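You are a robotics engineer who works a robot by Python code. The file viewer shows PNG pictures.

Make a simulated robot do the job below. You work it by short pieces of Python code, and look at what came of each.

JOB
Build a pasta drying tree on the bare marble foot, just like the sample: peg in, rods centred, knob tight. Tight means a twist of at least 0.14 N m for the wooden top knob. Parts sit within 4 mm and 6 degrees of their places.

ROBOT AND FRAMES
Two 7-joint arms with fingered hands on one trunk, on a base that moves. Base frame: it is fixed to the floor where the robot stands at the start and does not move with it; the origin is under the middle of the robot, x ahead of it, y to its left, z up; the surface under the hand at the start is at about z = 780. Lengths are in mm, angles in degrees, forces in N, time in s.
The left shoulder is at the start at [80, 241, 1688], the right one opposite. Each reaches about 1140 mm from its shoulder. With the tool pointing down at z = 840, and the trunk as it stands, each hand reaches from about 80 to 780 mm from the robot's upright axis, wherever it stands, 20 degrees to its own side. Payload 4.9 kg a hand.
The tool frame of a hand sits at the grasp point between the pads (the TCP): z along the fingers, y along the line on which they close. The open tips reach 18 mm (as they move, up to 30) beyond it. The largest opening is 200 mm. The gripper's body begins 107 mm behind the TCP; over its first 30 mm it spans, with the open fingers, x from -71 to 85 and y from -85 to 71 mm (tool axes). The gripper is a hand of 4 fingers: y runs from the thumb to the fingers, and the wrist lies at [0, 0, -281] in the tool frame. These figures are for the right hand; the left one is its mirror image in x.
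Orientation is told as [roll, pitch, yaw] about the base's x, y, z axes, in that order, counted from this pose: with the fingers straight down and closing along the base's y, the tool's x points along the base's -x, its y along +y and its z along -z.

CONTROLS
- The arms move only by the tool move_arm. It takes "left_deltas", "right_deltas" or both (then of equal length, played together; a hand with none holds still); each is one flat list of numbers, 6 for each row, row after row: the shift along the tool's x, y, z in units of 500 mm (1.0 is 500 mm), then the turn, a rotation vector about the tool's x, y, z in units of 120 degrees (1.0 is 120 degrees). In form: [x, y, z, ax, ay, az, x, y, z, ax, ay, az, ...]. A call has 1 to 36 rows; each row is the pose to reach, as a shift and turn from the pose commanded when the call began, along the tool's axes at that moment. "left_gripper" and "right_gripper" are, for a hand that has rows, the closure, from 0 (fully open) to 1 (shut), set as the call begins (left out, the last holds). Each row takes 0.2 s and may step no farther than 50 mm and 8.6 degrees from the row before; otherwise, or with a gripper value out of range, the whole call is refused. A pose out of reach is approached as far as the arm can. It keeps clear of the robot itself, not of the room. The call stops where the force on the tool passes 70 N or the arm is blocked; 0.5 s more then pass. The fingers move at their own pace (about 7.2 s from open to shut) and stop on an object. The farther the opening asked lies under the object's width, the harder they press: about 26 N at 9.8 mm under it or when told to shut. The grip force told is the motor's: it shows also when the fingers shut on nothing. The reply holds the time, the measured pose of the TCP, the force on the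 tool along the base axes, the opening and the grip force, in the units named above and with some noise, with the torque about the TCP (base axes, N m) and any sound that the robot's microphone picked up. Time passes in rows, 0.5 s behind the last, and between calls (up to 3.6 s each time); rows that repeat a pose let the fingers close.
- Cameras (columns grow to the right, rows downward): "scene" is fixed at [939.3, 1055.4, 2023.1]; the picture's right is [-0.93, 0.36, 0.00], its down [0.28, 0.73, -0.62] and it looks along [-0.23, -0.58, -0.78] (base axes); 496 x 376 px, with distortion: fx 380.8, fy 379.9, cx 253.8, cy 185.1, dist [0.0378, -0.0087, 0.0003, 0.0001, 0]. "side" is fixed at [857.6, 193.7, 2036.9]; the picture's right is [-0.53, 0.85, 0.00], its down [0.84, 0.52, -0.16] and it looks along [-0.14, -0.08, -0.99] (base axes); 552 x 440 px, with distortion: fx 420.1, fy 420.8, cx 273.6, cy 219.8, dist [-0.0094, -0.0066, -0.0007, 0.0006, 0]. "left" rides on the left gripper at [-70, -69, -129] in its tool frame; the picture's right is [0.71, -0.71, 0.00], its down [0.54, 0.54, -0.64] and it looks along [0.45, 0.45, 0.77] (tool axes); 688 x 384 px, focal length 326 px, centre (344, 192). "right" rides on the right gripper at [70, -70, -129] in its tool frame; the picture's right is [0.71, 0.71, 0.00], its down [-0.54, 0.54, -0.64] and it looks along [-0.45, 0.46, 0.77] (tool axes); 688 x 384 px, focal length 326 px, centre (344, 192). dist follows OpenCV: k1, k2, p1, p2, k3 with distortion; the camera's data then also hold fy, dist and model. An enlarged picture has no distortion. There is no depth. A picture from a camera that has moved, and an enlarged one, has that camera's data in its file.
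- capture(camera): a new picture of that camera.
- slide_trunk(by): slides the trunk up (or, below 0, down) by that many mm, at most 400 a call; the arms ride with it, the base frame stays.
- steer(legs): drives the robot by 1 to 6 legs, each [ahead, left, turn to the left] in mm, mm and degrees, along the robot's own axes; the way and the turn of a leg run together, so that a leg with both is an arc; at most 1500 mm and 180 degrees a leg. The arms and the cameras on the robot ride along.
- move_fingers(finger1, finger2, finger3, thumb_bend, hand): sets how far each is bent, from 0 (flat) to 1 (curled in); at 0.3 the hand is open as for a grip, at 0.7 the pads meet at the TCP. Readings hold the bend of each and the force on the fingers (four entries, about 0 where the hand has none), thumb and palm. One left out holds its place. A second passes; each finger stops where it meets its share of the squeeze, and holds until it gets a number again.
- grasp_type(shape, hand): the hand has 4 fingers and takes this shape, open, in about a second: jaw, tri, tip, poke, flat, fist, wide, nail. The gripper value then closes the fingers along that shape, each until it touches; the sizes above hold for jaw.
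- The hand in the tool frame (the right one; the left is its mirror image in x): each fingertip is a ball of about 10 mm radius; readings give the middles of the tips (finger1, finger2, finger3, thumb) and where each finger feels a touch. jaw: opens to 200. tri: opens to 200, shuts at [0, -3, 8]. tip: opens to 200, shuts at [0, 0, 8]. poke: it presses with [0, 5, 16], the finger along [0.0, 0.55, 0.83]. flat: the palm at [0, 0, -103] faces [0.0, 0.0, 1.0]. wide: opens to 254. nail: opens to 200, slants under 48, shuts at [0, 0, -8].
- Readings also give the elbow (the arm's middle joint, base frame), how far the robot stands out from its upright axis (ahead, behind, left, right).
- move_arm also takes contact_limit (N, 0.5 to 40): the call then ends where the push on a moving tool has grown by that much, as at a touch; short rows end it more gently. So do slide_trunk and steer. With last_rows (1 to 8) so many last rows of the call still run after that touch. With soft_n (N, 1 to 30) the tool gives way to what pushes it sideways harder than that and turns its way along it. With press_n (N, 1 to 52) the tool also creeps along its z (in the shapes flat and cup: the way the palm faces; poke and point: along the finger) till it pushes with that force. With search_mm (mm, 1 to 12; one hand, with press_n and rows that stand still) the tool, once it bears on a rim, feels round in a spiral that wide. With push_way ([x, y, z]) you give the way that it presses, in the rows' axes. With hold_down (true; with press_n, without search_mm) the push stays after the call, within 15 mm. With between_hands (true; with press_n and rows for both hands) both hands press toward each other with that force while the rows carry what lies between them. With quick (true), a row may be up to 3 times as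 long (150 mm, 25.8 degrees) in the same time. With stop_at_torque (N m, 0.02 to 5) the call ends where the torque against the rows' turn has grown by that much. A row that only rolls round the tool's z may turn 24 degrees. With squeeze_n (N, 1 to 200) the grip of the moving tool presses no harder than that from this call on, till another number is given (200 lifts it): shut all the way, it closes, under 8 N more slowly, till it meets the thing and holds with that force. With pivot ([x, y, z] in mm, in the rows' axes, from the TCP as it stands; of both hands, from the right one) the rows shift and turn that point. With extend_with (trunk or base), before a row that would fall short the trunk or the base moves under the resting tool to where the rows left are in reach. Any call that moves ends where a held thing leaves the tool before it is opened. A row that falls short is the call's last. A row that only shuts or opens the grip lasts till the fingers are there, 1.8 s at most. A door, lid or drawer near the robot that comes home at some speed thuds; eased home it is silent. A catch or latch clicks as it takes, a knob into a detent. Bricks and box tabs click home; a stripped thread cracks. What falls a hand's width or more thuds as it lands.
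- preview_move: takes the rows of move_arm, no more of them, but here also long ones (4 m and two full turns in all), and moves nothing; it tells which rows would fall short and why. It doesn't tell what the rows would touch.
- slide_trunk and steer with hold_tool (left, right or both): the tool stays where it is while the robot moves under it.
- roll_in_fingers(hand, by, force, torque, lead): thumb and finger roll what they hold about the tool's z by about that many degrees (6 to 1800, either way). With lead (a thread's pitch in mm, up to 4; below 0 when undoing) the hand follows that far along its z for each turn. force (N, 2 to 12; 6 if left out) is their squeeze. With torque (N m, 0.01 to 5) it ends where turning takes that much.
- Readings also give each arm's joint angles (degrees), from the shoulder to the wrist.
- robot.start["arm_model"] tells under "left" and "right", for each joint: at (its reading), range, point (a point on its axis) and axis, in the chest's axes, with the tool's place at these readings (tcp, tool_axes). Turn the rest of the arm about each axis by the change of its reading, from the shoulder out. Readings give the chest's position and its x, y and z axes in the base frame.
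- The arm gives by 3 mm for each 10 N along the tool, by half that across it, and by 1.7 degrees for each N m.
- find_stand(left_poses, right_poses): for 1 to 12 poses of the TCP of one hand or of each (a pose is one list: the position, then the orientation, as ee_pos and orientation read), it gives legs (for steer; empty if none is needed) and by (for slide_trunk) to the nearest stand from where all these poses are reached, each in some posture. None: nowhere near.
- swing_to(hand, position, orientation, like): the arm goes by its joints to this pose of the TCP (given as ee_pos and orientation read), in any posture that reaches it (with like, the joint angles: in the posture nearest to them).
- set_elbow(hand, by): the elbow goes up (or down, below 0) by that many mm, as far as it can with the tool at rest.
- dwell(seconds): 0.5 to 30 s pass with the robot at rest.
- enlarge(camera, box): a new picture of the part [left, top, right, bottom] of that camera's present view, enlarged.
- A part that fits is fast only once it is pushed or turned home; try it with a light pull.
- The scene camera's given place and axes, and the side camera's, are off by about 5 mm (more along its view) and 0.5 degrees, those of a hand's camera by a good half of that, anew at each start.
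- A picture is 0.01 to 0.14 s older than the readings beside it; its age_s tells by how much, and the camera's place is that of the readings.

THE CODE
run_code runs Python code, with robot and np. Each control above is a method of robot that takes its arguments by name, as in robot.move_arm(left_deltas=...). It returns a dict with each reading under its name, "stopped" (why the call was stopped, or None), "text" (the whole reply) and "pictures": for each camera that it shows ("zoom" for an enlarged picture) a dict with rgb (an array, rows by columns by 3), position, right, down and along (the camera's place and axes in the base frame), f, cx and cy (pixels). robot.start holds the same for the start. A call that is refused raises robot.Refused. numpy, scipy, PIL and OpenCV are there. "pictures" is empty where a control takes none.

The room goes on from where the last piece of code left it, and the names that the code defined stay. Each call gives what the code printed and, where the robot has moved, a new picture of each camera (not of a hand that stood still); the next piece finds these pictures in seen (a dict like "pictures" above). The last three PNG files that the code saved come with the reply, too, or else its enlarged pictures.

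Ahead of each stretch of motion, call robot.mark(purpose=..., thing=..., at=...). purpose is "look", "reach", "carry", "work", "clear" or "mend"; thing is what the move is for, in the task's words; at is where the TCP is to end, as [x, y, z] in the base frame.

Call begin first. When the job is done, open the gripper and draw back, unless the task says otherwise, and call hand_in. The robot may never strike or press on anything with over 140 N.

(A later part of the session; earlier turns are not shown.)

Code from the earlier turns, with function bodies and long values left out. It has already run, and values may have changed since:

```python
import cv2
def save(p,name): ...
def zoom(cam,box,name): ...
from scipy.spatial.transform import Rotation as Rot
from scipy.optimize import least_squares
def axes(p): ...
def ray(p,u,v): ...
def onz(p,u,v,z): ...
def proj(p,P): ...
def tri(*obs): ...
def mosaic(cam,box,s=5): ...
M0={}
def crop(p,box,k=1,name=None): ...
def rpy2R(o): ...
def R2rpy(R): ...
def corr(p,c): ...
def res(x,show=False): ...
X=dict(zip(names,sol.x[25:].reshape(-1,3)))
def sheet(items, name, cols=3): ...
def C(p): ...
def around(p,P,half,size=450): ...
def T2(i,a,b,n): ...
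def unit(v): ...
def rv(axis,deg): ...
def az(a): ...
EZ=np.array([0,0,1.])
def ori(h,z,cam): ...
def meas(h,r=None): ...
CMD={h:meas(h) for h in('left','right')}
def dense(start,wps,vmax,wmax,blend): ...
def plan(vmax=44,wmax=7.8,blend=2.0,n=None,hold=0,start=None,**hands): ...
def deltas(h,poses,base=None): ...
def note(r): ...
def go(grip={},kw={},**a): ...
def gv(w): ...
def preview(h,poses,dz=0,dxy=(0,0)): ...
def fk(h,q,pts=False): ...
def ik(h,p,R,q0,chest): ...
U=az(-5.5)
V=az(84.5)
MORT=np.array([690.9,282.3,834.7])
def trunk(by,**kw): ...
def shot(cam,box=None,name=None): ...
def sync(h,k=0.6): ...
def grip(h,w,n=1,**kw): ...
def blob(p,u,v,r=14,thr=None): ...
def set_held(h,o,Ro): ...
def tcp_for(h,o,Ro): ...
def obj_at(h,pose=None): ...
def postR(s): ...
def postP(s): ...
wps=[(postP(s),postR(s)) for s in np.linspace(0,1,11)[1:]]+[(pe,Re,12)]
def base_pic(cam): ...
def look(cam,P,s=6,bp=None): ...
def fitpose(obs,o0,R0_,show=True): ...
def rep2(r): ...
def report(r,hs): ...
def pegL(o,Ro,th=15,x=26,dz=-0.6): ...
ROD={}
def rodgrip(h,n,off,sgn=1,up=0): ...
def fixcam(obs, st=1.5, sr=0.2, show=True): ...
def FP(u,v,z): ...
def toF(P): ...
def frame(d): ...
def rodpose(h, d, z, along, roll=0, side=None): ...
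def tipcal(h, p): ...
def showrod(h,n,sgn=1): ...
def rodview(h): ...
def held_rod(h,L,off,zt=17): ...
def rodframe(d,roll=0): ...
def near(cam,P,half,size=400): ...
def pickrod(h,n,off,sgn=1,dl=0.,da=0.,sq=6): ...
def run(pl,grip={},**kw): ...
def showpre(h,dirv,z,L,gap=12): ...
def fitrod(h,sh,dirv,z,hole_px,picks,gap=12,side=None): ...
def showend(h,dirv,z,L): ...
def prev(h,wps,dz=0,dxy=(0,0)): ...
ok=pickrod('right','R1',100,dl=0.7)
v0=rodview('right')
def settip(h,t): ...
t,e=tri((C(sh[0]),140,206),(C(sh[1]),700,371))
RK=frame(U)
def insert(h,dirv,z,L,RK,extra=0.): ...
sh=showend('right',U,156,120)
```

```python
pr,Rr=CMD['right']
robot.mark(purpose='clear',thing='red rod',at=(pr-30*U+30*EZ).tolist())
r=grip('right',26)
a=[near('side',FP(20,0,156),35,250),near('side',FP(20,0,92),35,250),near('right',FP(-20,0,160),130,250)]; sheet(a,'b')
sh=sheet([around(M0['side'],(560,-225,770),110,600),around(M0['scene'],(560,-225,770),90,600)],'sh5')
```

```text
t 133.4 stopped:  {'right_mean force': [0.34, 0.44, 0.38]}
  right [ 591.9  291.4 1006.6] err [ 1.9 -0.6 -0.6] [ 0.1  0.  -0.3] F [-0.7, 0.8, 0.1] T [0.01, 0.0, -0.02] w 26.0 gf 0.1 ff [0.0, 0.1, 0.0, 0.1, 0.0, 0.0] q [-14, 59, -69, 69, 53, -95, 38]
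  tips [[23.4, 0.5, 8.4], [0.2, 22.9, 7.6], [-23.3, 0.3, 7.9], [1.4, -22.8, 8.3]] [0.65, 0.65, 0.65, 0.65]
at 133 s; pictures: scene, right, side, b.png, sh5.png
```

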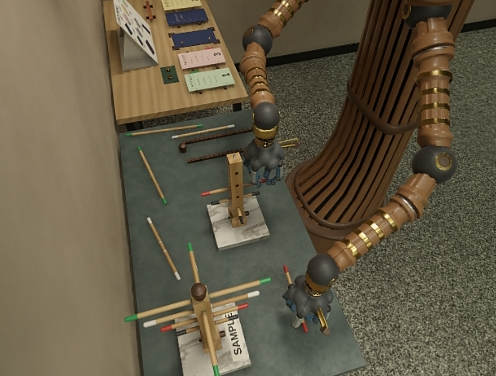

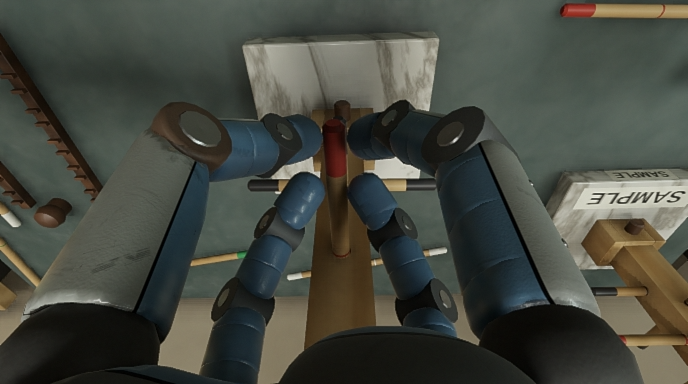

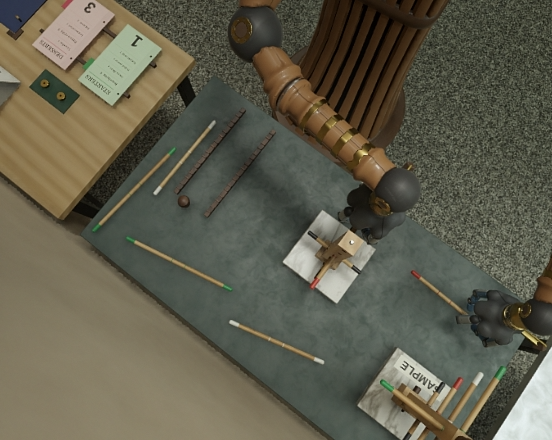

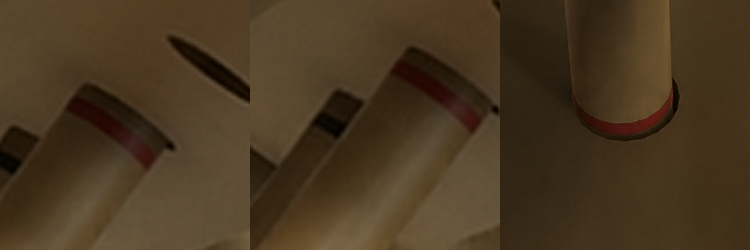

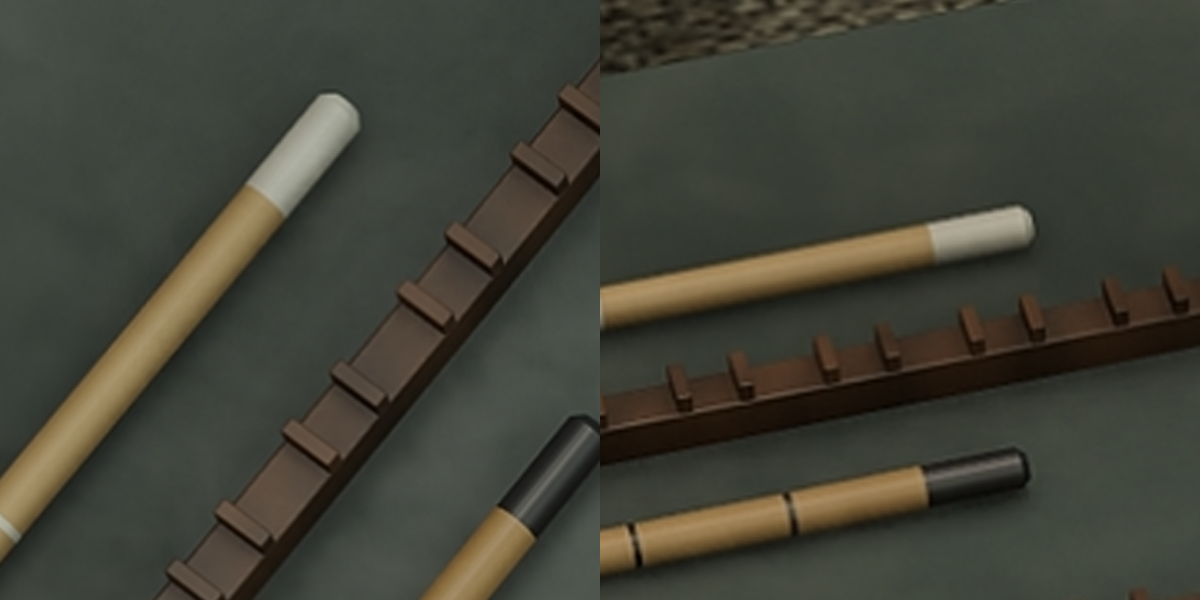

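```python
for uv in [(1025,296),(966,309),(880,325)]:
    P,e=tri((C(sh[0]),402,286),(C(sh[1]),*uv)); print(frame(ROD['W1'][1]).T@(P-ROD['W1'][0])+[0,0,6],e)
robot.mark(purpose='reach',thing='white rod',at=rodgrip('right','W1',100)[0].tolist())
r=go(right=[(pr-12*U+18*EZ,None,11),(pr-45*U+22*EZ-45*V,None,30),rodgrip('right','W1',100,up=60),rodgrip('right','W1',100,up=18)+(15,)])
sync('right',0.5)
sh=showrod('right','W1')
```

```text
[-129.5   41.3   17.1] [8.4 8.4]
[-120.4   42.4   19.2] [0.1 0.1]
[-106.6   45.8   25.8] [12.2 12.2]
t 137.9 stopped:  {}
  right [ 561.6 -249.   794.6] err [-1.7 -1.4 -1.7] [ 0.   0.  -0.1] F [-0.3, 0.0, -0.4] T [-0.01, 0.0, 0.02] w 26.3 gf 0.0 ff [0.0, 0.0, 0.0, 0.0, 0.0, 0.0] q [65, 46, -109, 98, 43, -82, 4]
right rod rear [212.6  29.2] front [221.1 590.9] tips [[274.0, 185.0], [267.0, 285.0], [153.0, 286.0], [148.0, 182.0]] 627
scene rod rear [986.9 290.3] front [431.1 399.1] tips [[934.0, 294.0], [874.0, 304.0], [859.0, 264.0], [921.0, 255.0]] 3405
at 138 s; pictures: scene, right, side, sh5.png
```

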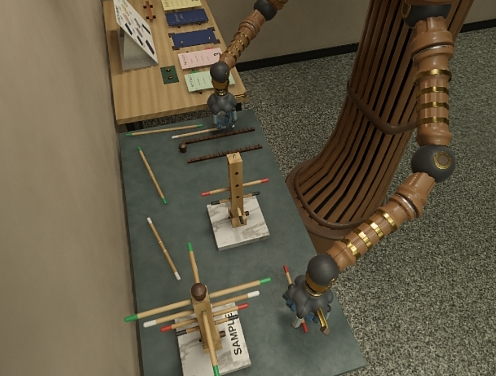

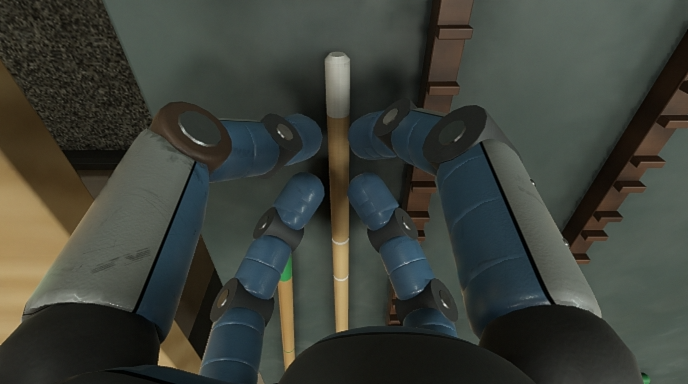

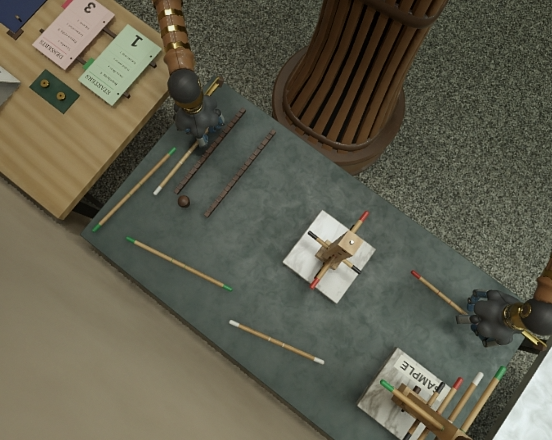

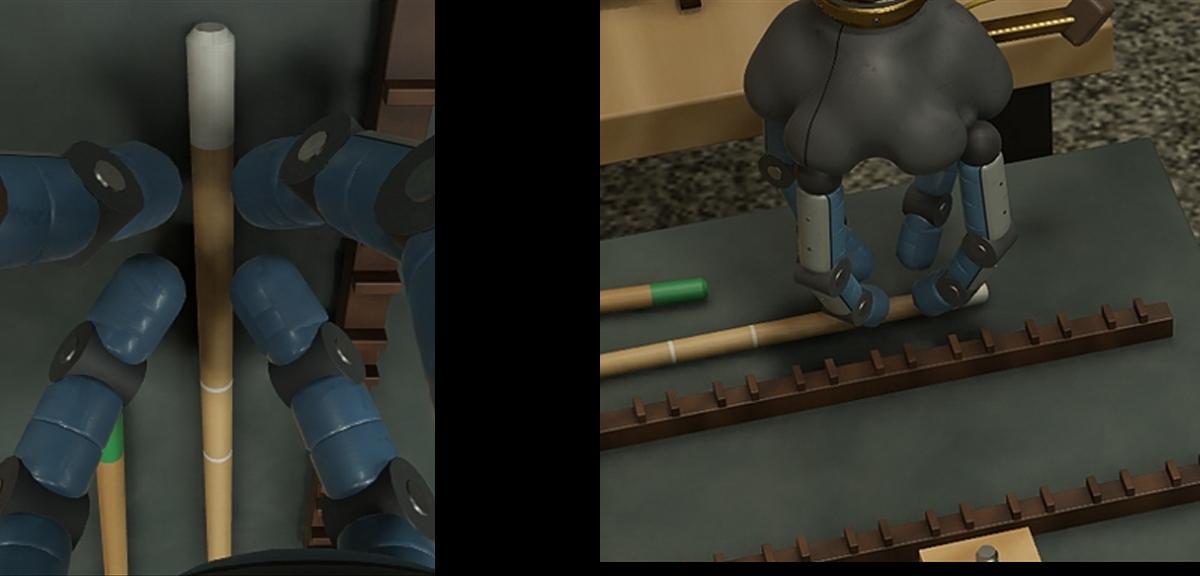

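```python
def colortip(p,uv,col,dirpx,half=45):
    # end of a coloured rod tip near pixel uv; dirpx points outward along the rod
    im=np.asarray(p['rgb']).astype(float); R_,G_,B_=im[...,0],im[...,1],im[...,2]
    m={'G':(G_>1.45*R_)&(G_>1.3*B_),'R':(R_>1.8*G_),'W':(B_>95)&(B_>0.72*R_)&(R_>115)}[col].astype('uint8')
    n,lab,st,cen=cv2.connectedComponentsWithStats(m); k=1+np.argmin([np.linalg.norm(c-(uv-18*dirpx))+(1e3 if not 120<s_[4]<4000 else 0) for c,s_ in zip(cen[1:],st[1:])])
    return cen[k],st[k][4]
def liftcheck(h,n,up=26):
    r=go(**{h:[(CMD[h][0]+up*EZ,None,6)]}); sync(h,0.5)
    o,Ro=obj_at(h); d=Ro[:,0]; sh=sheet([look('scene',o-60*d,5),look('side',o-60*d,5),crop(rodview(h),[0,0,240,768],.5)],'sh5'); ob=[]
    for q in sh[:2]:
        uv=proj(C(q),o); c,A=colortip(q,uv,n[0],unit(uv-proj(C(q),o-20*d))); ob.append((C(q),*c)); print(q['cam'],'tip expected',uv,'band middle',c,A)
    t,e=tri(*ob); t=t+14.7*unit(t-(CMD[h][0]+16.5*CMD[h][1][:,2])); print('tip',t,e,Ro.T@(t-o)); return t,sh
ok=pickrod('right','W1',100,dl=0.7,sq=7); print(ok)
if ok:
    robot.mark(purpose='carry',thing='white rod',at=tcp_for('right',FP(-32,0,220),frame(U))[0].tolist())
    t,sh=liftcheck('right','W1')
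```

```text
t 140.0 stopped: stopped in row 8 (right hand): the force on the tool changed by as much as was asked; the commanded pose now l {'right_touch': [None, None, None, [3.4, -24.0, 19.8]]}
  right [ 563.3 -246.7  779.1] err [-0.1  0.3  5.8] [-0.  -0.  -0.1] F [-1.0, -0.3, 0.1] T [-0.01, 0.01, -0.02] w 26.3 gf 0.1 ff [0.1, 0.0, 0.0, 0.1, 0.4, 0.1] q [65, 45, -109, 95, 42, -80, 4]
t 141.7 stopped:  {'right_mean force': [-0.09, -0.14, 1.91], 'right_touch': [[10.2, -3.1, 10.9], [-4.6, 11.2, 11.5], [-9.8, 2.8, 10.1], [4.5, -12.1, 11.1]]}
  right [ 563.4 -247.3  779.9] err [ 0.1 -0.6  0.8] [-0.1 -0.1  0. ] F [-0.3, -0.2, 2.8] T [0.03, -0.01, 0.03] w 16.7 gf 5.2 ff [4.3, 2.4, 2.8, 0.1, 3.8, 0.0] q [65, 45, -109, 95, 42, -80, 4]
  tips [[15.1, 1.9, 6.7], [1.5, 16.1, 6.7], [-13.8, -0.2, 6.5], [-0.2, -16.4, 7.0]] [0.68, 0.68, 0.69, 0.67]
True
t 143.4 stopped:  {'right_touch': [[11.7, -2.0, 15.6], [-1.7, 12.0, 14.9], [-12.3, 4.2, 16.6], [4.4, -11.0, 12.7]]}
  right [ 563.9 -247.4  804.9] err [ 0.6 -0.7 -0.2] [ 0.  0. -0.] F [-0.2, 0.1, -1.4] T [0.01, 0.06, 0.02] w 16.7 gf 7.0 ff [4.8, 3.7, 3.9, 0.1, 4.4, 0.0] q [65, 46, -108, 99, 43, -83, 5]
scene tip expected [182.8 197.4] band middle [198.  194.2] 372
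side tip expected [765.8 296.8] band middle [782.3 279.2] 987
tip [ 812.9 -269.9  789.7] [0.2 0.2] [0.3 1.5 1.7]
at 143 s; pictures: scene, right, side, sh5.png
```

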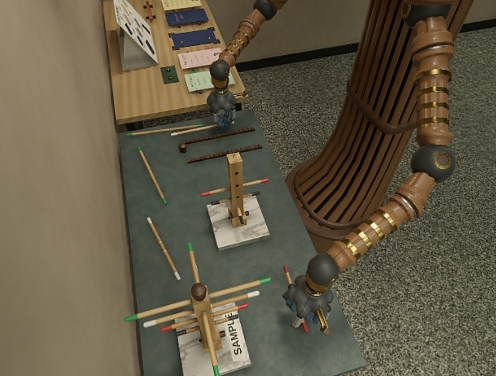

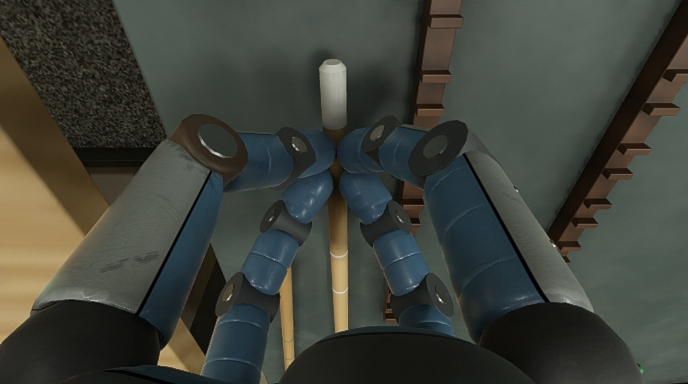

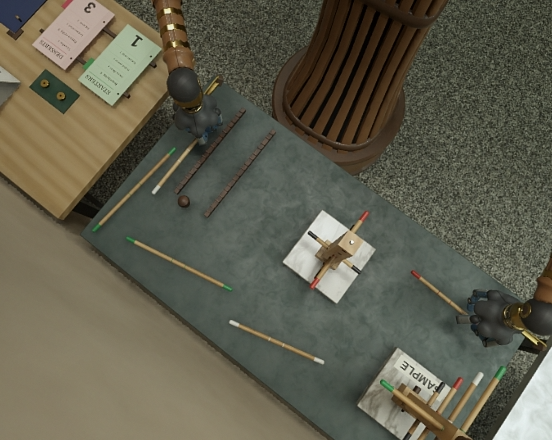

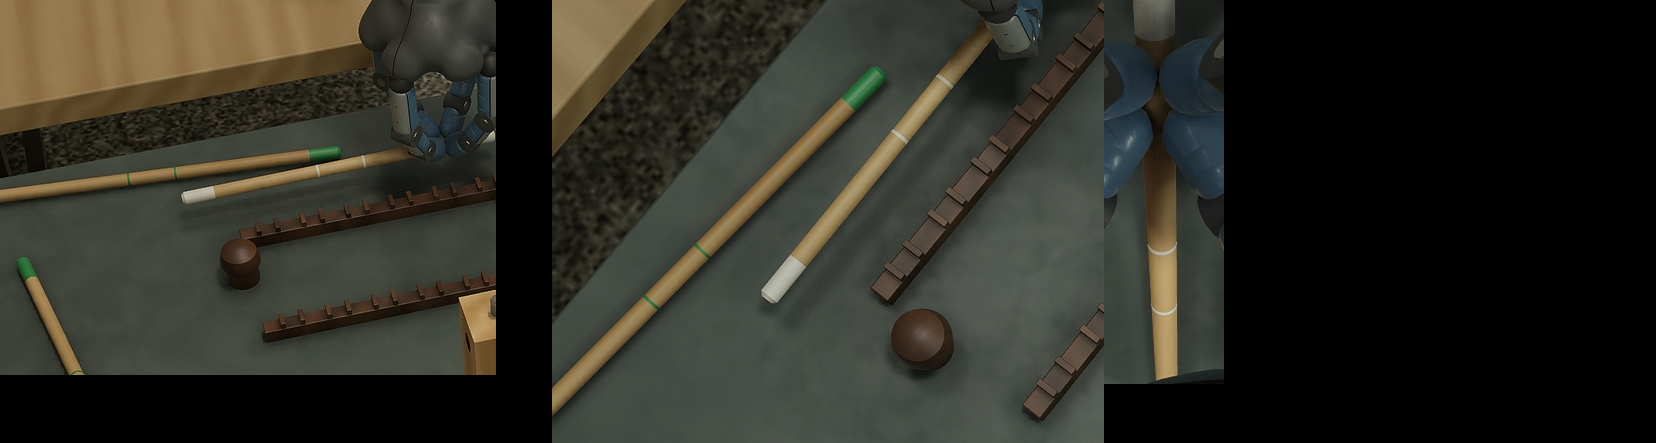

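```python
settip('right',t)
def stud():
    p=look('side',FP(0,0,318)); u,v=np.round(proj(C(p),FP(0,0,318))).astype(int); w=np.asarray(p['rgb'])[v-30:v+31,u-30:u+31].astype(float)
    m=w[...,2]>190; yy,xx=np.nonzero(m)
    return toF(onz(C(p),u-30+xx.mean(),v-30+yy.mean(),MORT[2]+318)),m.sum()
print(stud())
RK=frame(U)
r=go(right=[(CMD['right'][0]+[-12,15,45],None,24),tcp_for('right',FP(-56,-115,190),RK)+(38,),tcp_for('right',FP(-44,-7,220),RK)+(30,),tcp_for('right',FP(-32,-1,220),RK)+(8,)],wmax=6.5)
def showpre2(h,dirv,z,L,gap=12,dv=np.zeros(3)):
    H=MORT+z*EZ-20*dirv+dv; tip=H-gap*dirv
    sh=sheet([crop(shot(h,[290,60,390,384]),[254,0,434,384],1),look('scene',H-85*dirv),look('side',H-100*dirv)],'sh5',3)
    for q in sh: print(q['cam'],'hole',proj(C(q),H),'tip',proj(C(q),tip),'band',proj(C(q),tip-30*dirv),'ring1',proj(C(q),tip-(L-22)*dirv),'ring2',proj(C(q),tip-(L+22)*dirv),round(q['f']))
    return sh
sh=showpre2('right',U,220,150,dv=-1*V)
```

```text
tip moved by [0.3 1.5 1.7]
(array([ -2.,   0., 318.]), np.int64(232))
t 148.2 stopped:  {'right_touch': [[10.7, -2.6, 15.1], [-2.4, 12.0, 14.8], [-12.1, 4.0, 16.7], [4.1, -9.2, 12.3]]}
  right [ 408.8  307.4 1070.4] err [-1.  -1.  -0.8] [-0.1  0.   0.1] F [0.3, 0.6, 0.3] T [0.0, 0.03, -0.03] w 16.7 gf 7.4 ff [4.8, 3.7, 3.7, 0.1, 4.3, 0.0] q [-14, 66, -83, 94, 67, -98, 65]
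right hole [ 92.4 362.1] tip [ 92.3 356.2] band [ 91.9 340.2] ring1 [ 90.5 271. ] ring2 [ 89.5 227.3] 387
scene hole [655.8 219. ] tip [676.4 214.5] band [727.7 203.2] ring1 [892.3 167. ] ring2 [964.8 151.1] 2264
side hole [1233.7  419.5] tip [1251.6  395.4] band [1296.1  335.4] ring1 [1439.2  142.5] ring2 [1502.3   57.4] 2517
at 148 s; pictures: scene, right, side, sh5.png
```

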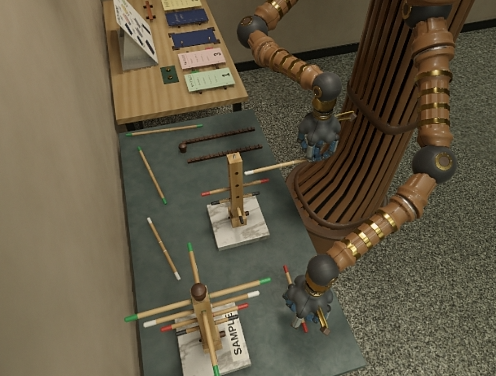

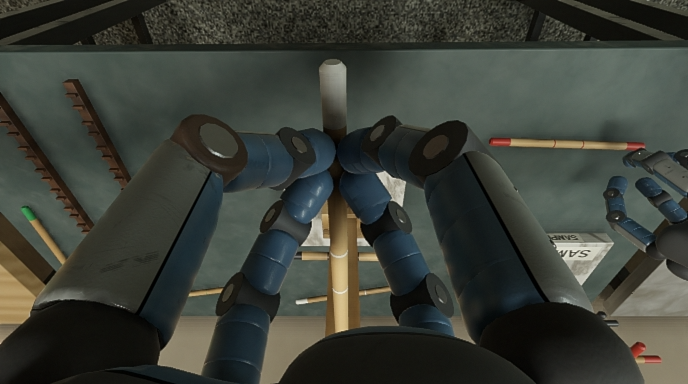

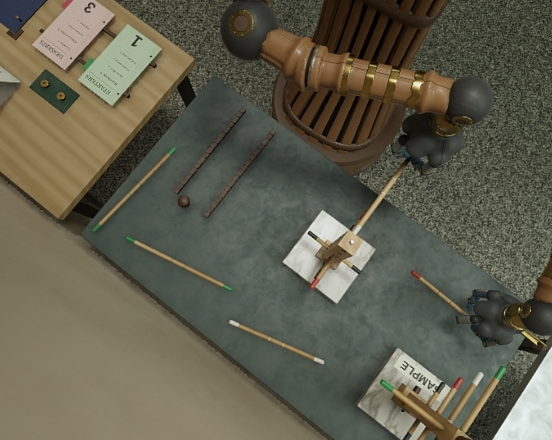

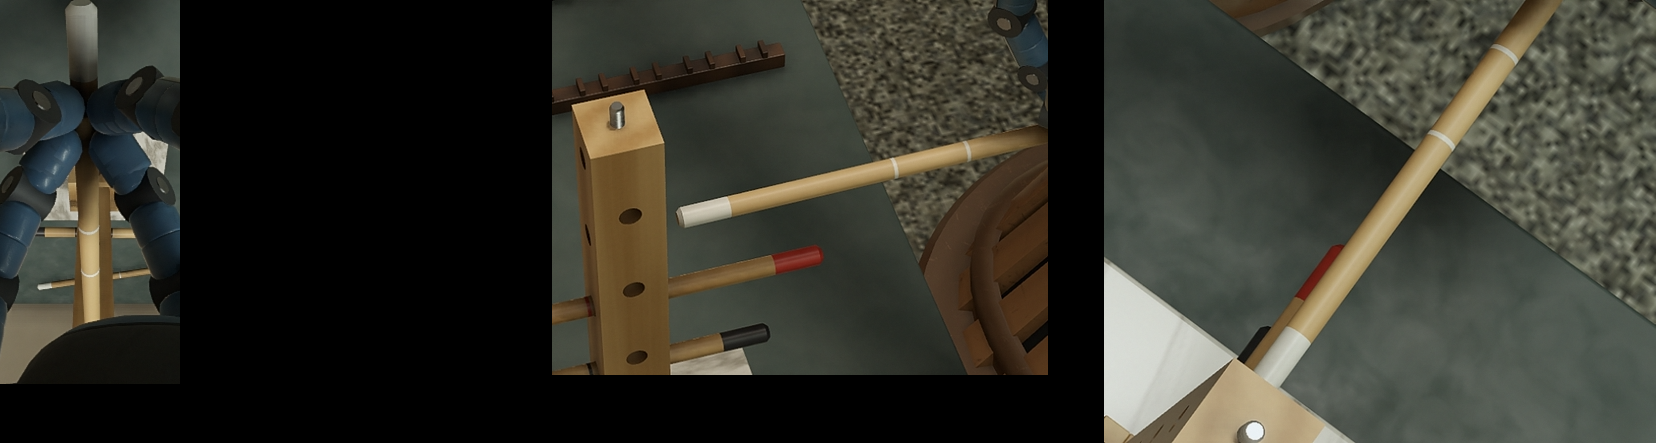

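```python
sc=C(sh[1]); sd=C(sh[2])
for z,uv in((252,(630,216)),(188,(633,289)),(124,(636,357))): print(z,blob(sh[1],*uv,16,thr=None)[0],np.array(uv)-proj(sc,FP(0,20,z)))
for P,uv in(((20,-20,305),(572,104)),((-20,-20,305),(645,90)),((-20,20,305),(665,143)),((20,20,305),(591,158))): print(P,np.array(uv)-proj(sc,FP(*P)))
print('side corner',np.array((1236,358))-proj(sd,FP(-20,-20,305)),stud())
def fitrod2(h,sh,dirv,z,picks,gap=12,shift={},dv=np.zeros(3)):
    H=MORT+z*EZ-20*dirv+dv; P=[C(q) for q in sh]; F=frame(dirv)
    def line(x): return H-gap*dirv+F@x[:3],unit(F@np.array([1,np.radians(x[3]),np.radians(x[4])]))
    def f(x):
        t,d=line(x); return np.concatenate([proj(P[i],t-s0*d)+shift.get(i,0)-uv for i,s0,uv in picks])
    s1=least_squares(f,np.zeros(5)); t,d=line(s1.x)
    print('tip off (along,left,up)',s1.x[:3],'yaw,pitch',s1.x[3:],'res',s1.fun)
    return t,d
def setline(h,t,d): o,Ro=obj_at(h); set_held(h,t,Rot.from_rotvec(np.cross(Ro[:,0],d)).as_matrix()@Ro)
picks=[(1,0,(677,218)),(1,30,(730,206.5)),(1,128,(894.5,168)),(1,172,(968,151)),(2,30,(1298,335)),(2,128,(1440,141)),(2,172,(1504,55))]
t,d=fitrod2('right',sh,U,220,picks)
```

```text
252 [630.1 215.8] [ 1.  -1.1]
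188 [633.5 289.2] [ 0.5 -1.4]
124 [636.6 357. ] [ 0.3 -1.2]
(20, -20, 305) [ 1.5 -1.8]
(-20, -20, 305) [ 1.9 -0.6]
(-20, 20, 305) [ 2.3 -0.9]
(20, 20, 305) [ 2.2 -1.7]
side corner [ 3.8 -3.2] (array([ -2.,   0., 318.]), np.int64(232))
tip off (along,left,up) [-1.1 -0.4 -2.9] yaw,pitch [ 0.2 -0.9] res [ 1.7  0.2 -0.1 -0.3 -0.3 -0.1 -1.4 -0.  -0.4 -0.2  0.7  0.  -0.1  0.4]
at 148 s; pictures: 334_zoom.png
```

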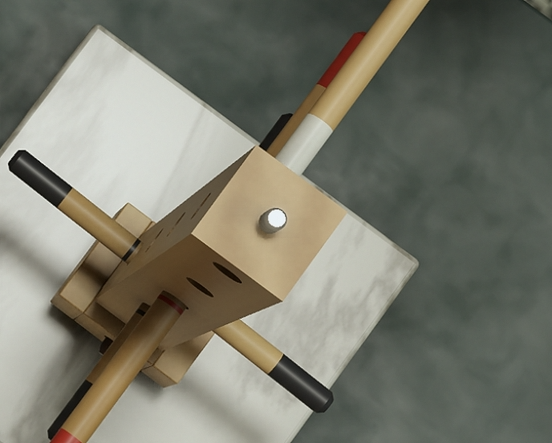

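```python
SH={1:np.array([1,-1.2]),2:np.array([2.3,-2.3])}
t,d=fitrod2('right',sh,U,220,picks,shift=SH); setline('right',t,d)
r=insert('right',U,220,150,RK,-0.8)
sh=showend('right',U,220,150)
```

```text
tip off (along,left,up) [-0.4 -0.5 -4. ] yaw,pitch [ 0.2 -0.9] res [ 1.3  0.3 -0.5 -0.1 -0.8  0.1 -1.9  0.2 -0.  -0.8  0.9 -0.3  0.1  0.1]
t 156.3 stopped:  {'right_touch': [[10.9, -2.1, 15.1], [-1.9, 10.6, 15.1], [-11.7, 3.1, 16.2], [3.9, -10.4, 12.0]]}
  right [ 590.5  292.7 1071.1] err [ 0.1  0.4 -0.1] [0.2 0.1 0.1] F [0.2, -0.5, 0.0] T [-0.02, 0.04, -0.02] w 16.6 gf 6.9 ff [4.9, 3.7, 4.1, 0.1, 4.2, 0.1] q [-11, 71, -81, 73, 69, -92, 43]
[149.2   1.1 219.3]
tip should be at [568.6 571.1] [949.2 570.8] px/mm 8.0
at 156 s; pictures: scene, right, side, sh5.png
```

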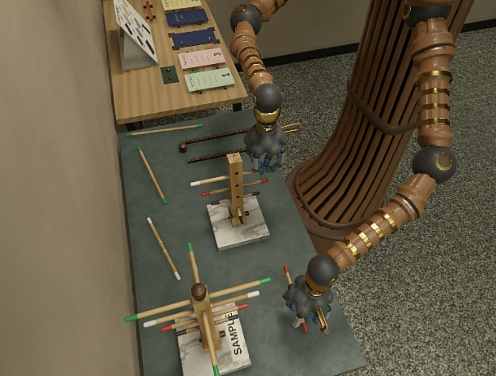

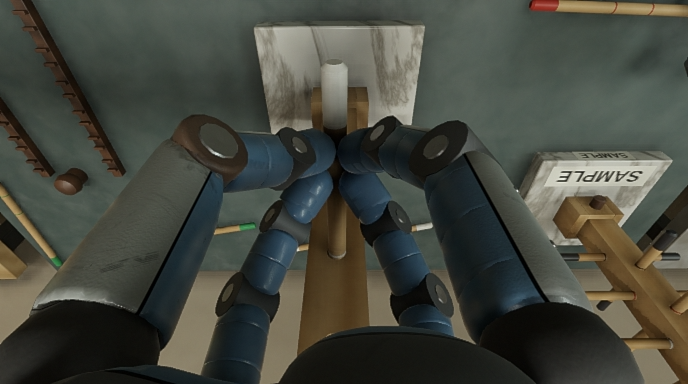

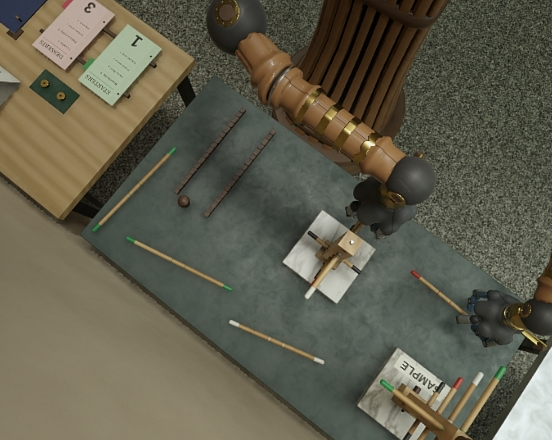

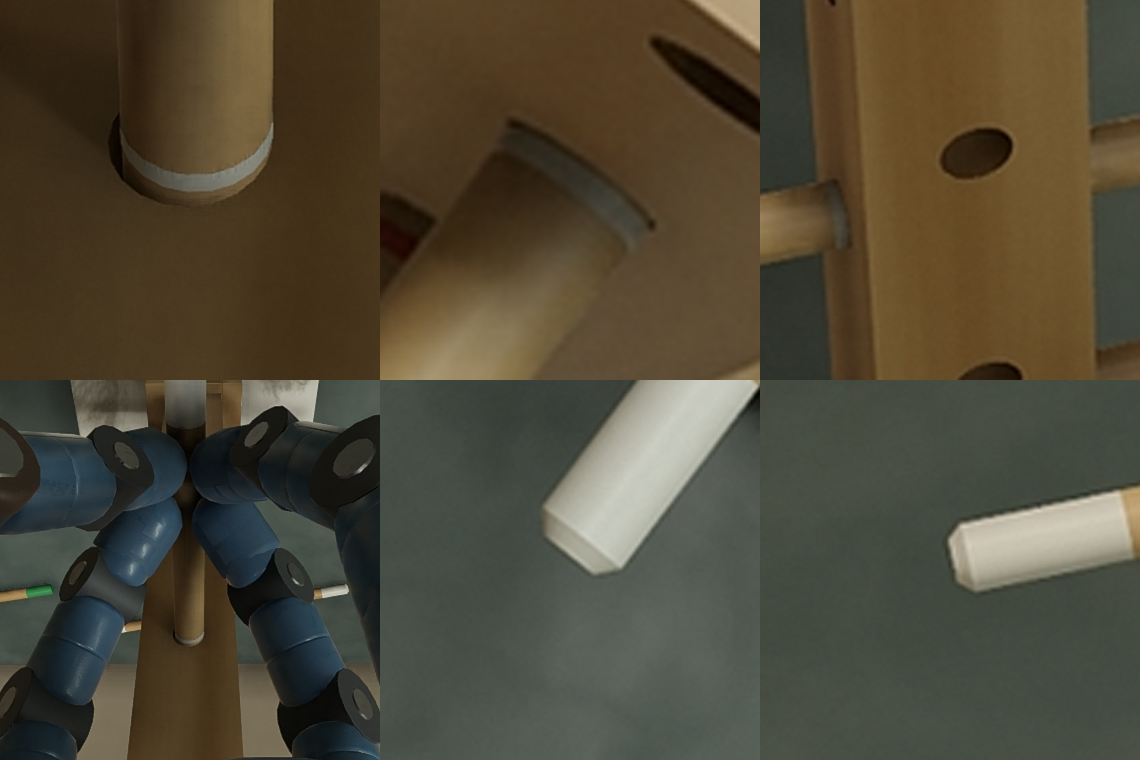

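```python
pr,Rr=CMD['right']
robot.mark(purpose='clear',thing='white rod',at=(pr-30*U+30*EZ).tolist())
r=grip('right',27)
robot.mark(purpose='reach',thing='green rod',at=rodgrip('right','G1',78)[0].tolist())
r=go(right=[(pr-8*U+18*EZ,None,11),(pr-40*U+24*EZ-50*V,None,30),(FP(-90,-280,130),None),rodgrip('right','G1',78,up=62),rodgrip('right','G1',78,up=18)+(15,)],grip={'right':gv(31)})
sync('right',0.5)
sheet([near('side',FP(20,0,220),35,250),near('scene',FP(10,0,150),130,400)],'b')
sh=showrod('right','G1')
```

```text
t 157.3 stopped:  {'right_mean force': [-0.11, -0.03, 0.04]}
  right [ 590.4  292.7 1071.1] err [ 0.   0.4 -0.1] [0.2 0.1 0.1] F [1.1, 0.5, -0.7] T [0.02, 0.0, -0.02] w 27.7 gf 0.1 ff [0.1, 0.0, 0.0, 0.0, 0.0, 0.0] q [-11, 71, -81, 73, 68, -92, 43]
  tips [[22.5, 0.1, 7.5], [0.0, 23.3, 7.7], [-23.0, -0.4, 8.1], [0.0, -23.2, 8.0]] [0.65, 0.65, 0.65, 0.64]
t 162.4 stopped:  {}
  right [ 755.  -317.1  795.3] err [ 1.8  1.3 -1. ] [-0.1 -0.3  0.1] F [0.0, -0.1, -0.3] T [0.0, 0.0, -0.05] w 31.8 gf 0.1 ff [0.1, 0.1, 0.0, 0.0, 0.0, 0.0] q [40, 58, -98, 59, 65, -68, -8]
right rod rear [ 200.2 -261.2] front [213.6 593.8] tips [[283.0, 187.0], [272.0, 293.0], [154.0, 294.0], [140.0, 189.0]] 627
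scene rod rear [1090.3  279.3] front [407.6 368. ] tips [[929.0, 297.0], [861.0, 306.0], [855.0, 262.0], [922.0, 251.0]] 3400
at 162 s; pictures: scene, right, side, b.png, sh5.png
```

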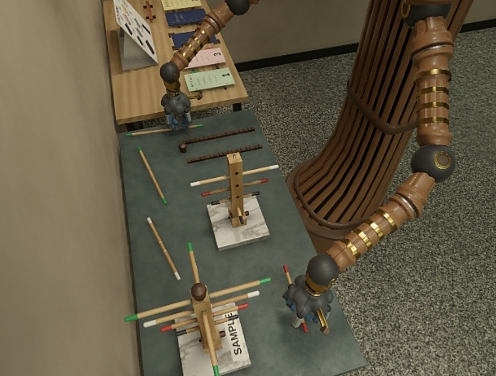

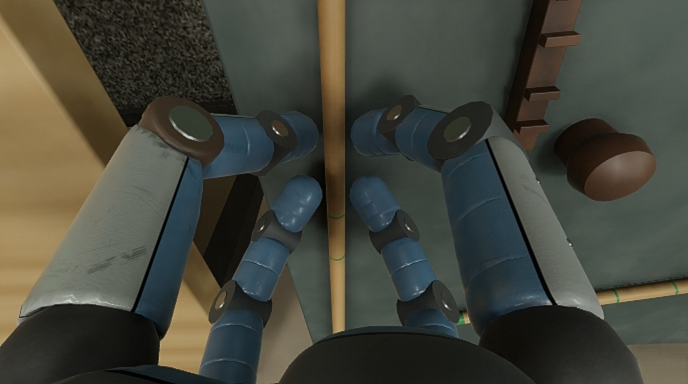

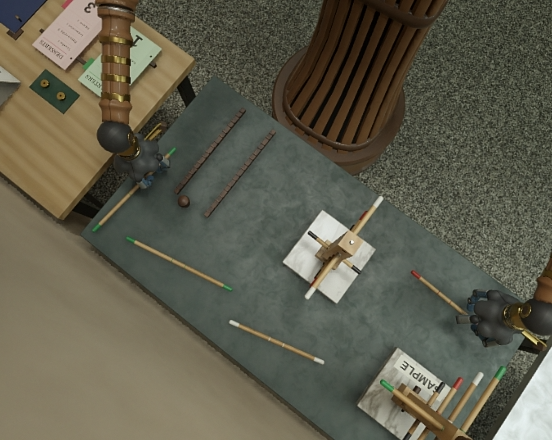

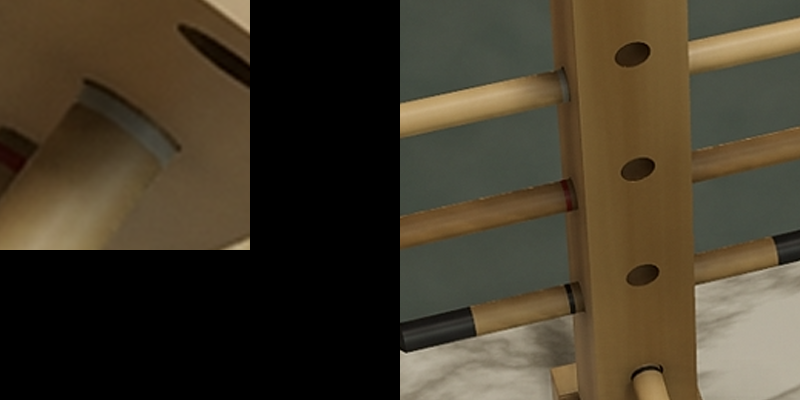

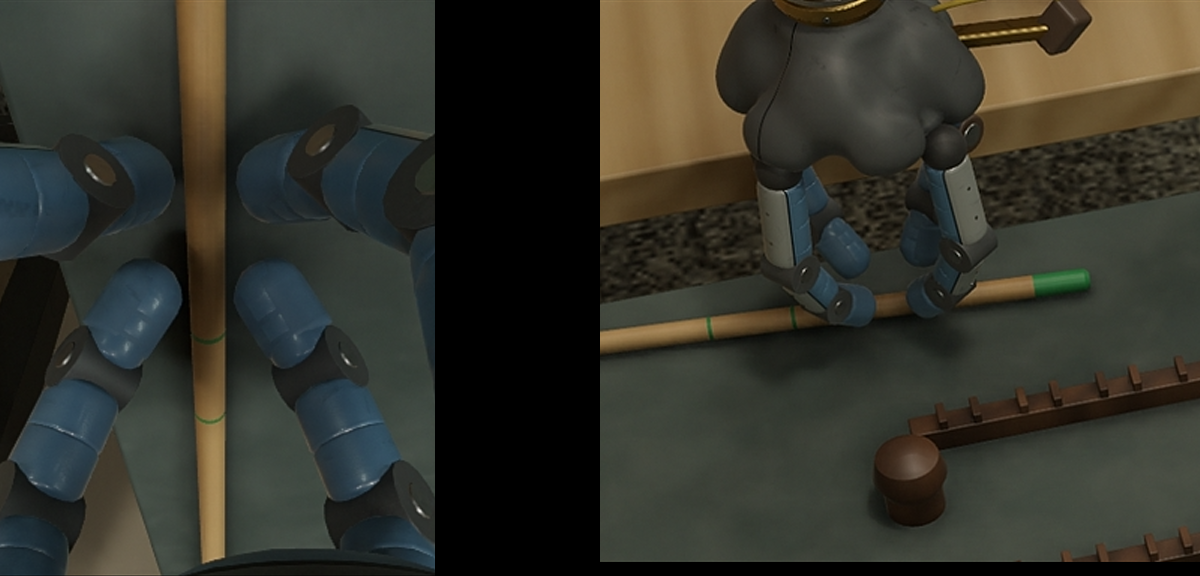

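```python
ok=pickrod('right','G1',78,dl=0.4,sq=7); print(ok)
if ok:
    robot.mark(purpose='carry',thing='green rod',at=tcp_for('right',FP(-32,0,284),frame(U))[0].tolist())
    t,sh=liftcheck('right','G1')
    if np.linalg.norm(t-obj_at('right')[0])<12:
        settip('right',t); RK=frame(U)
        wps=[(CMD['right'][0]+[-25,25,48],None,26),tcp_for('right',FP(-30,-115,250),RK)+(38,),tcp_for('right',FP(-44,-10,285),RK)+(30,),tcp_for('right',FP(-33,0,285),RK)+(8,)]
        prev('right',wps)
        r=go(right=wps,wmax=6.5)
        sh=showpre2('right',U,284,180)
```

```text
t 164.5 stopped: stopped in row 8 (right hand): the force on the tool changed by as much as was asked; the commanded pose now l {}
  right [ 753.1 -317.7  778.4] err [-0.1  0.3  5.1] [-0.1 -0.3  0.1] F [0.3, 0.4, -0.6] T [0.02, 0.02, -0.02] w 31.9 gf 0.0 ff [0.1, 0.1, 0.0, 0.0, 0.0, 0.0] q [39, 57, -98, 57, 65, -66, -9]
t 166.6 stopped:  {'right_mean force': [0.25, -0.08, 1.92], 'right_touch': [[10.7, -4.7, 12.9], [-3.2, 8.8, 12.1], [-10.6, 2.8, 11.5], [4.1, -12.3, 11.9]]}
  right [ 752.1 -319.   780.8] err [-1.  -1.3  2.4] [-0.1  0.1 -0.1] F [0.5, -0.4, 3.4] T [0.03, -0.04, -0.01] w 17.8 gf 4.6 ff [3.5, 3.2, 3.8, 0.1, 2.6, 0.0] q [39, 57, -98, 57, 65, -66, -9]
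  tips [[15.3, 0.6, 6.2], [1.4, 14.3, 7.0], [-14.5, -0.1, 6.7], [-0.5, -16.9, 7.6]] [0.69, 0.69, 0.69, 0.66]
True
t 168.4 stopped:  {'right_touch': [[10.0, -3.0, 14.5], [-1.9, 10.3, 14.8], [-10.8, 2.4, 16.5], [4.5, -11.6, 13.0]]}
  right [ 753.8 -319.5  806.1] err [ 0.7 -1.8  1.7] [-0.1  0.1 -0.1] F [-1.1, 0.1, -0.4] T [0.01, 0.01, -0.01] w 17.7 gf 6.9 ff [4.4, 4.6, 4.4, 0.0, 3.3, 0.0] q [41, 59, -98, 61, 64, -69, -7]
scene tip expected [177.8 193.7] band middle [196.  198.1] 450
side tip expected [757.9 293.5] band middle [784.7 281.1] 1079
tip [1007.3 -360.7  785.2] [0.1 0.1] [-0.8  5.1 -4.2]
tip moved by [-0.8  5.1 -4.2]
Traceback (most recent call last):
  File "code60", line 9, in <module>
    prev('right',wps)
    ~~~~^^^^^^^^^^^^^
  File "code49", line 11, in prev
    t=robot.preview_move(**{h+'_deltas':deltas(h,[(np.array(w[0])+[dxy[0],dxy[1],dz],w[1]) for w in wps])})['text']; print([l for l in t.split('\n') if 'fingertips' not in l])
                                        ~~~~~~^^^^^^^^^^^^^^^^^^^^^^^^^^^^^^^^^^^^^^^^^^^^^^^^^^^^^^^^^^^
  File "code10", line 40, in deltas
    for p,R in poses: o+=list(Rb.T@(p-p0)/500)+list(np.degrees(Rot.from_matrix(Rb.T@R).as_rotvec())/120)
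                                                                               ~~~~^~
ValueError: matmul: Input operand 1 does not have enough dimensions (has 0, gufunc core with signature (n?,k),(k,m?)->(n?,m?) requires 1)
at 168 s; pictures: scene, right, side, sh5.png
```

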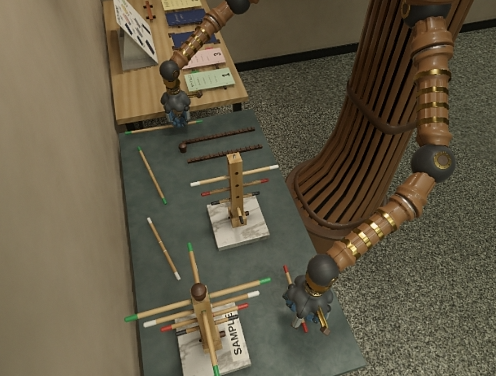

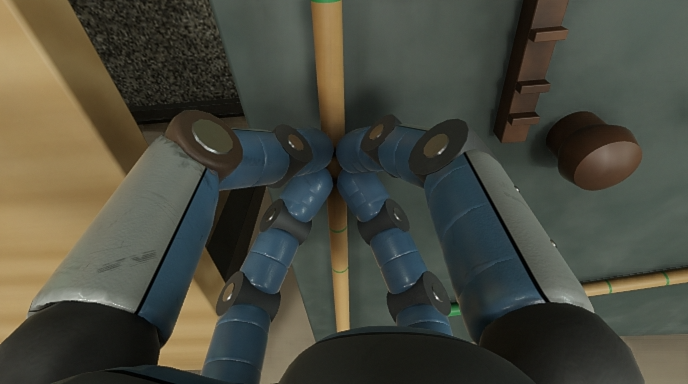

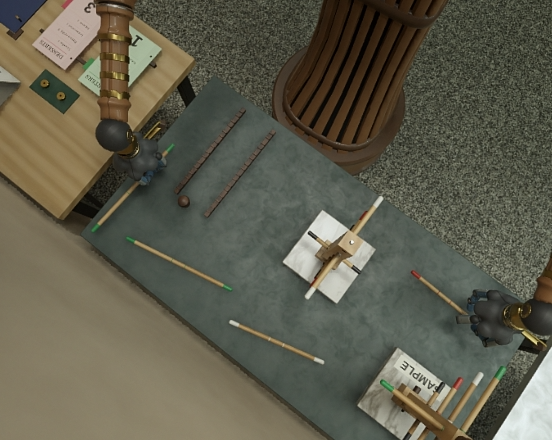

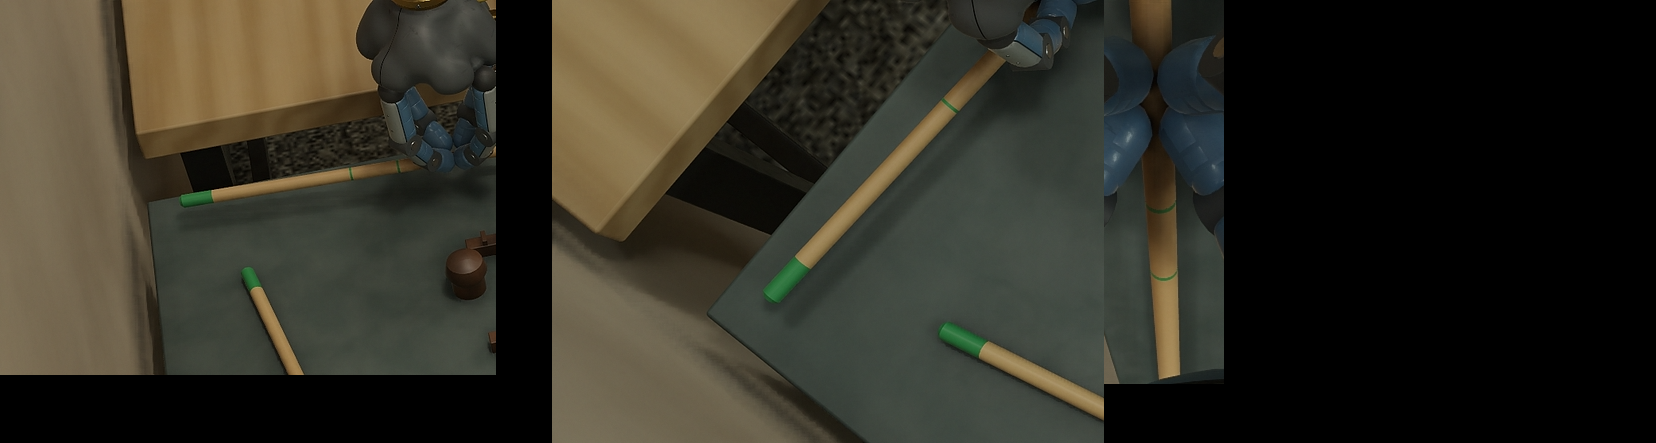

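```python
def prev(h,wps,dz=0,dxy=(0,0)):
    R=CMD[h][1]; ps=[]
    for w in wps:
        R=R if w[1] is None else w[1]; ps.append((np.array(w[0])+[dxy[0],dxy[1],dz],R))
    t=robot.preview_move(**{h+'_deltas':deltas(h,ps)})['text']; print([l for l in t.split('\n') if 'fingertips' not in l]); return 'every row is in reach' in t
if prev('right',wps):
    r=go(right=wps,wmax=6.5)
    sh=showpre2('right',U,284,180)
```

```text
['every row is in reach']
t 174.1 stopped:  {'right_touch': [[11.8, -1.1, 13.6], [-2.5, 9.9, 15.5], [-10.0, 2.8, 15.5], [4.7, -12.5, 13.6]]}
  right [ 404.2  311.6 1138.6] err [2.6 1.4 2.4] [-0.2  0.3  0. ] F [-0.2, 0.0, 0.2] T [0.0, 0.02, 0.04] w 17.7 gf 7.3 ff [4.3, 4.6, 4.5, 0.0, 3.3, 0.0] q [-14, 73, -82, 96, 73, -100, 70]
right hole [ 93. 352.] tip [ 92.7 346.4] band [ 92.  330.9] ring1 [ 87.8 237. ] ring2 [ 85.5 187.6] 387
scene hole [650.4 221.1] tip [671.9 216.5] band [725.4 205.1] ring1 [948.5 157.5] ring2 [1023.3  141.5] 2267
side hole [1224.2  434.7] tip [1243.3  408.9] band [1290.7  344.9] ring1 [1488.8   77.4] ring2 [1555.3  -12.4] 2517
at 174 s; pictures: scene, right, side, sh5.png
```

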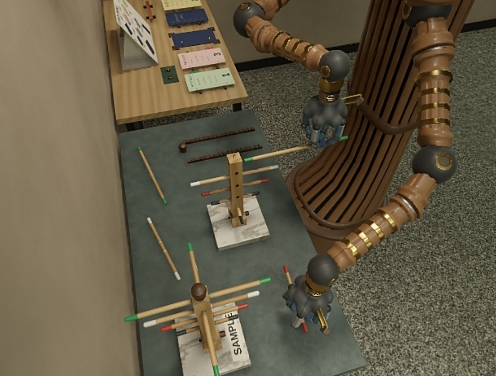

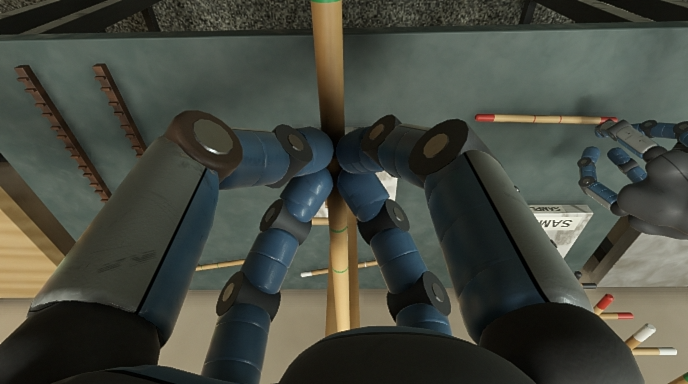

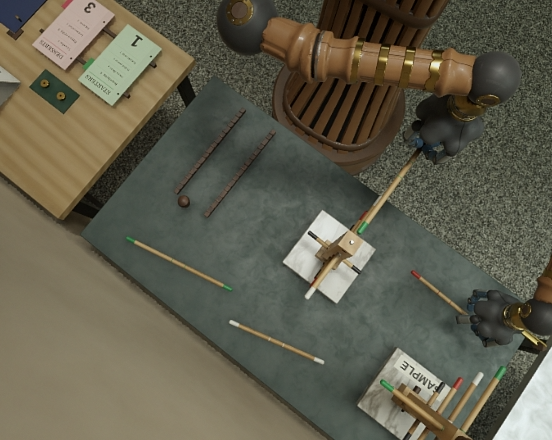

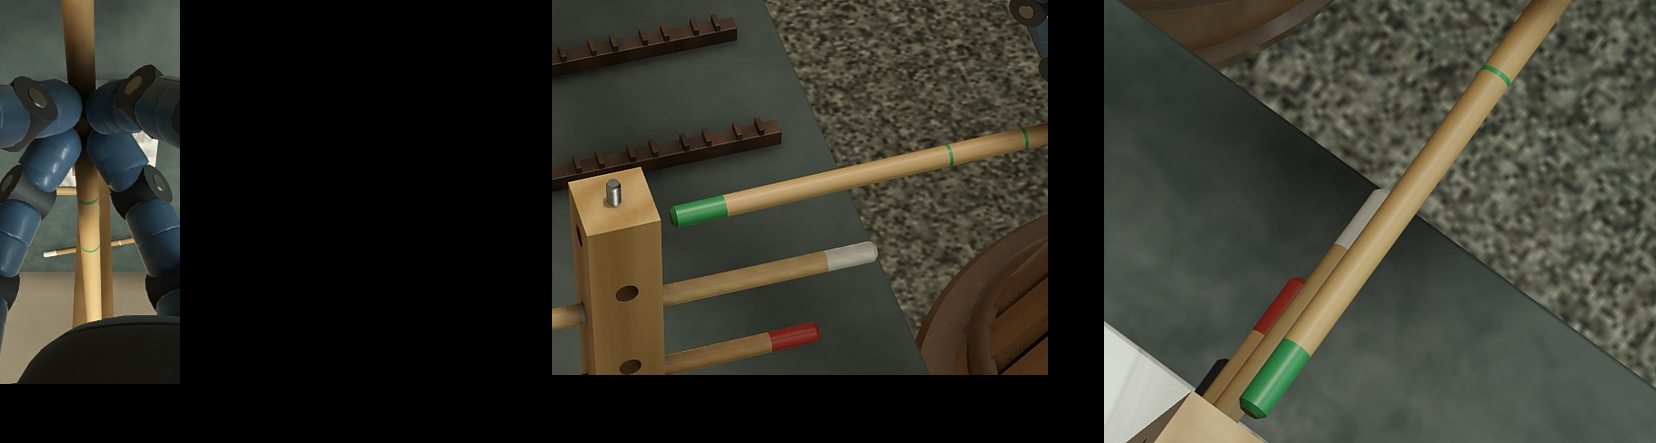

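```python
sync('right',0.6)
sc=C(sh[1]); sd=C(sh[2])
e1=np.mean([np.array(uv)-proj(sc,FP(*P)) for P,uv in(((20,-20,305),(568,182)),((-20,-20,305),(641,168)),((-20,20,305),(661,221)),((20,20,305),(587,236)),((0,20,252),blob(sh[1],626,293,16)[0]))],0)
e2=np.array((1194,391))-proj(sd,FP(-20,-20,305)); print(e1,e2,stud())
picks=[(1,0,(671,217.5)),(1,30,(726,205.5)),(1,158,(950,155)),(1,202,(1025,137.5)),(2,0,(1250,411)),(2,30,(1296,348)),(2,158,(1497,77))]
t,d=fitrod2('right',sh,U,284,picks,shift={1:e1,2:e2})
if np.linalg.norm(t-FP(-32,0,284))<6:
    setline('right',t,d)
    r=insert('right',U,284,180,RK,0)
    sh=showend('right',U,284,180)
```

```text
[ 1.3 -0.9] [ 4.  -3.2] (array([ -2.,   0., 318.]), np.int64(235))
tip off (along,left,up) [1.3 1.7 0.4] yaw,pitch [ 0.  -1.1] res [ 0.7  0.3 -0.7  0.1 -0.9 -0.2 -0.7  0.2 -0.7  0.2  1.1 -1.2  0.3  0.2]
t 183.5 stopped:  {'right_touch': [[10.6, -2.0, 13.8], [-0.4, 10.1, 13.4], [-10.9, 2.6, 16.3], [4.9, -13.5, 12.9]]}
  right [ 612.8  288.2 1132.8] err [ 0.3 -0.9  0.6] [ 0.1  0.2 -0.1] F [-1.1, 0.1, 0.7] T [0.04, -0.04, -0.01] w 17.7 gf 7.5 ff [4.6, 4.6, 4.6, 0.0, 3.4, 0.0] q [-11, 77, -80, 73, 72, -95, 43]
[180.4  -1.2 283.6]
tip should be at [571.6 570.3] [951.5 569.3] px/mm 8.5
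at 183 s; pictures: scene, right, side, sh5.png
```

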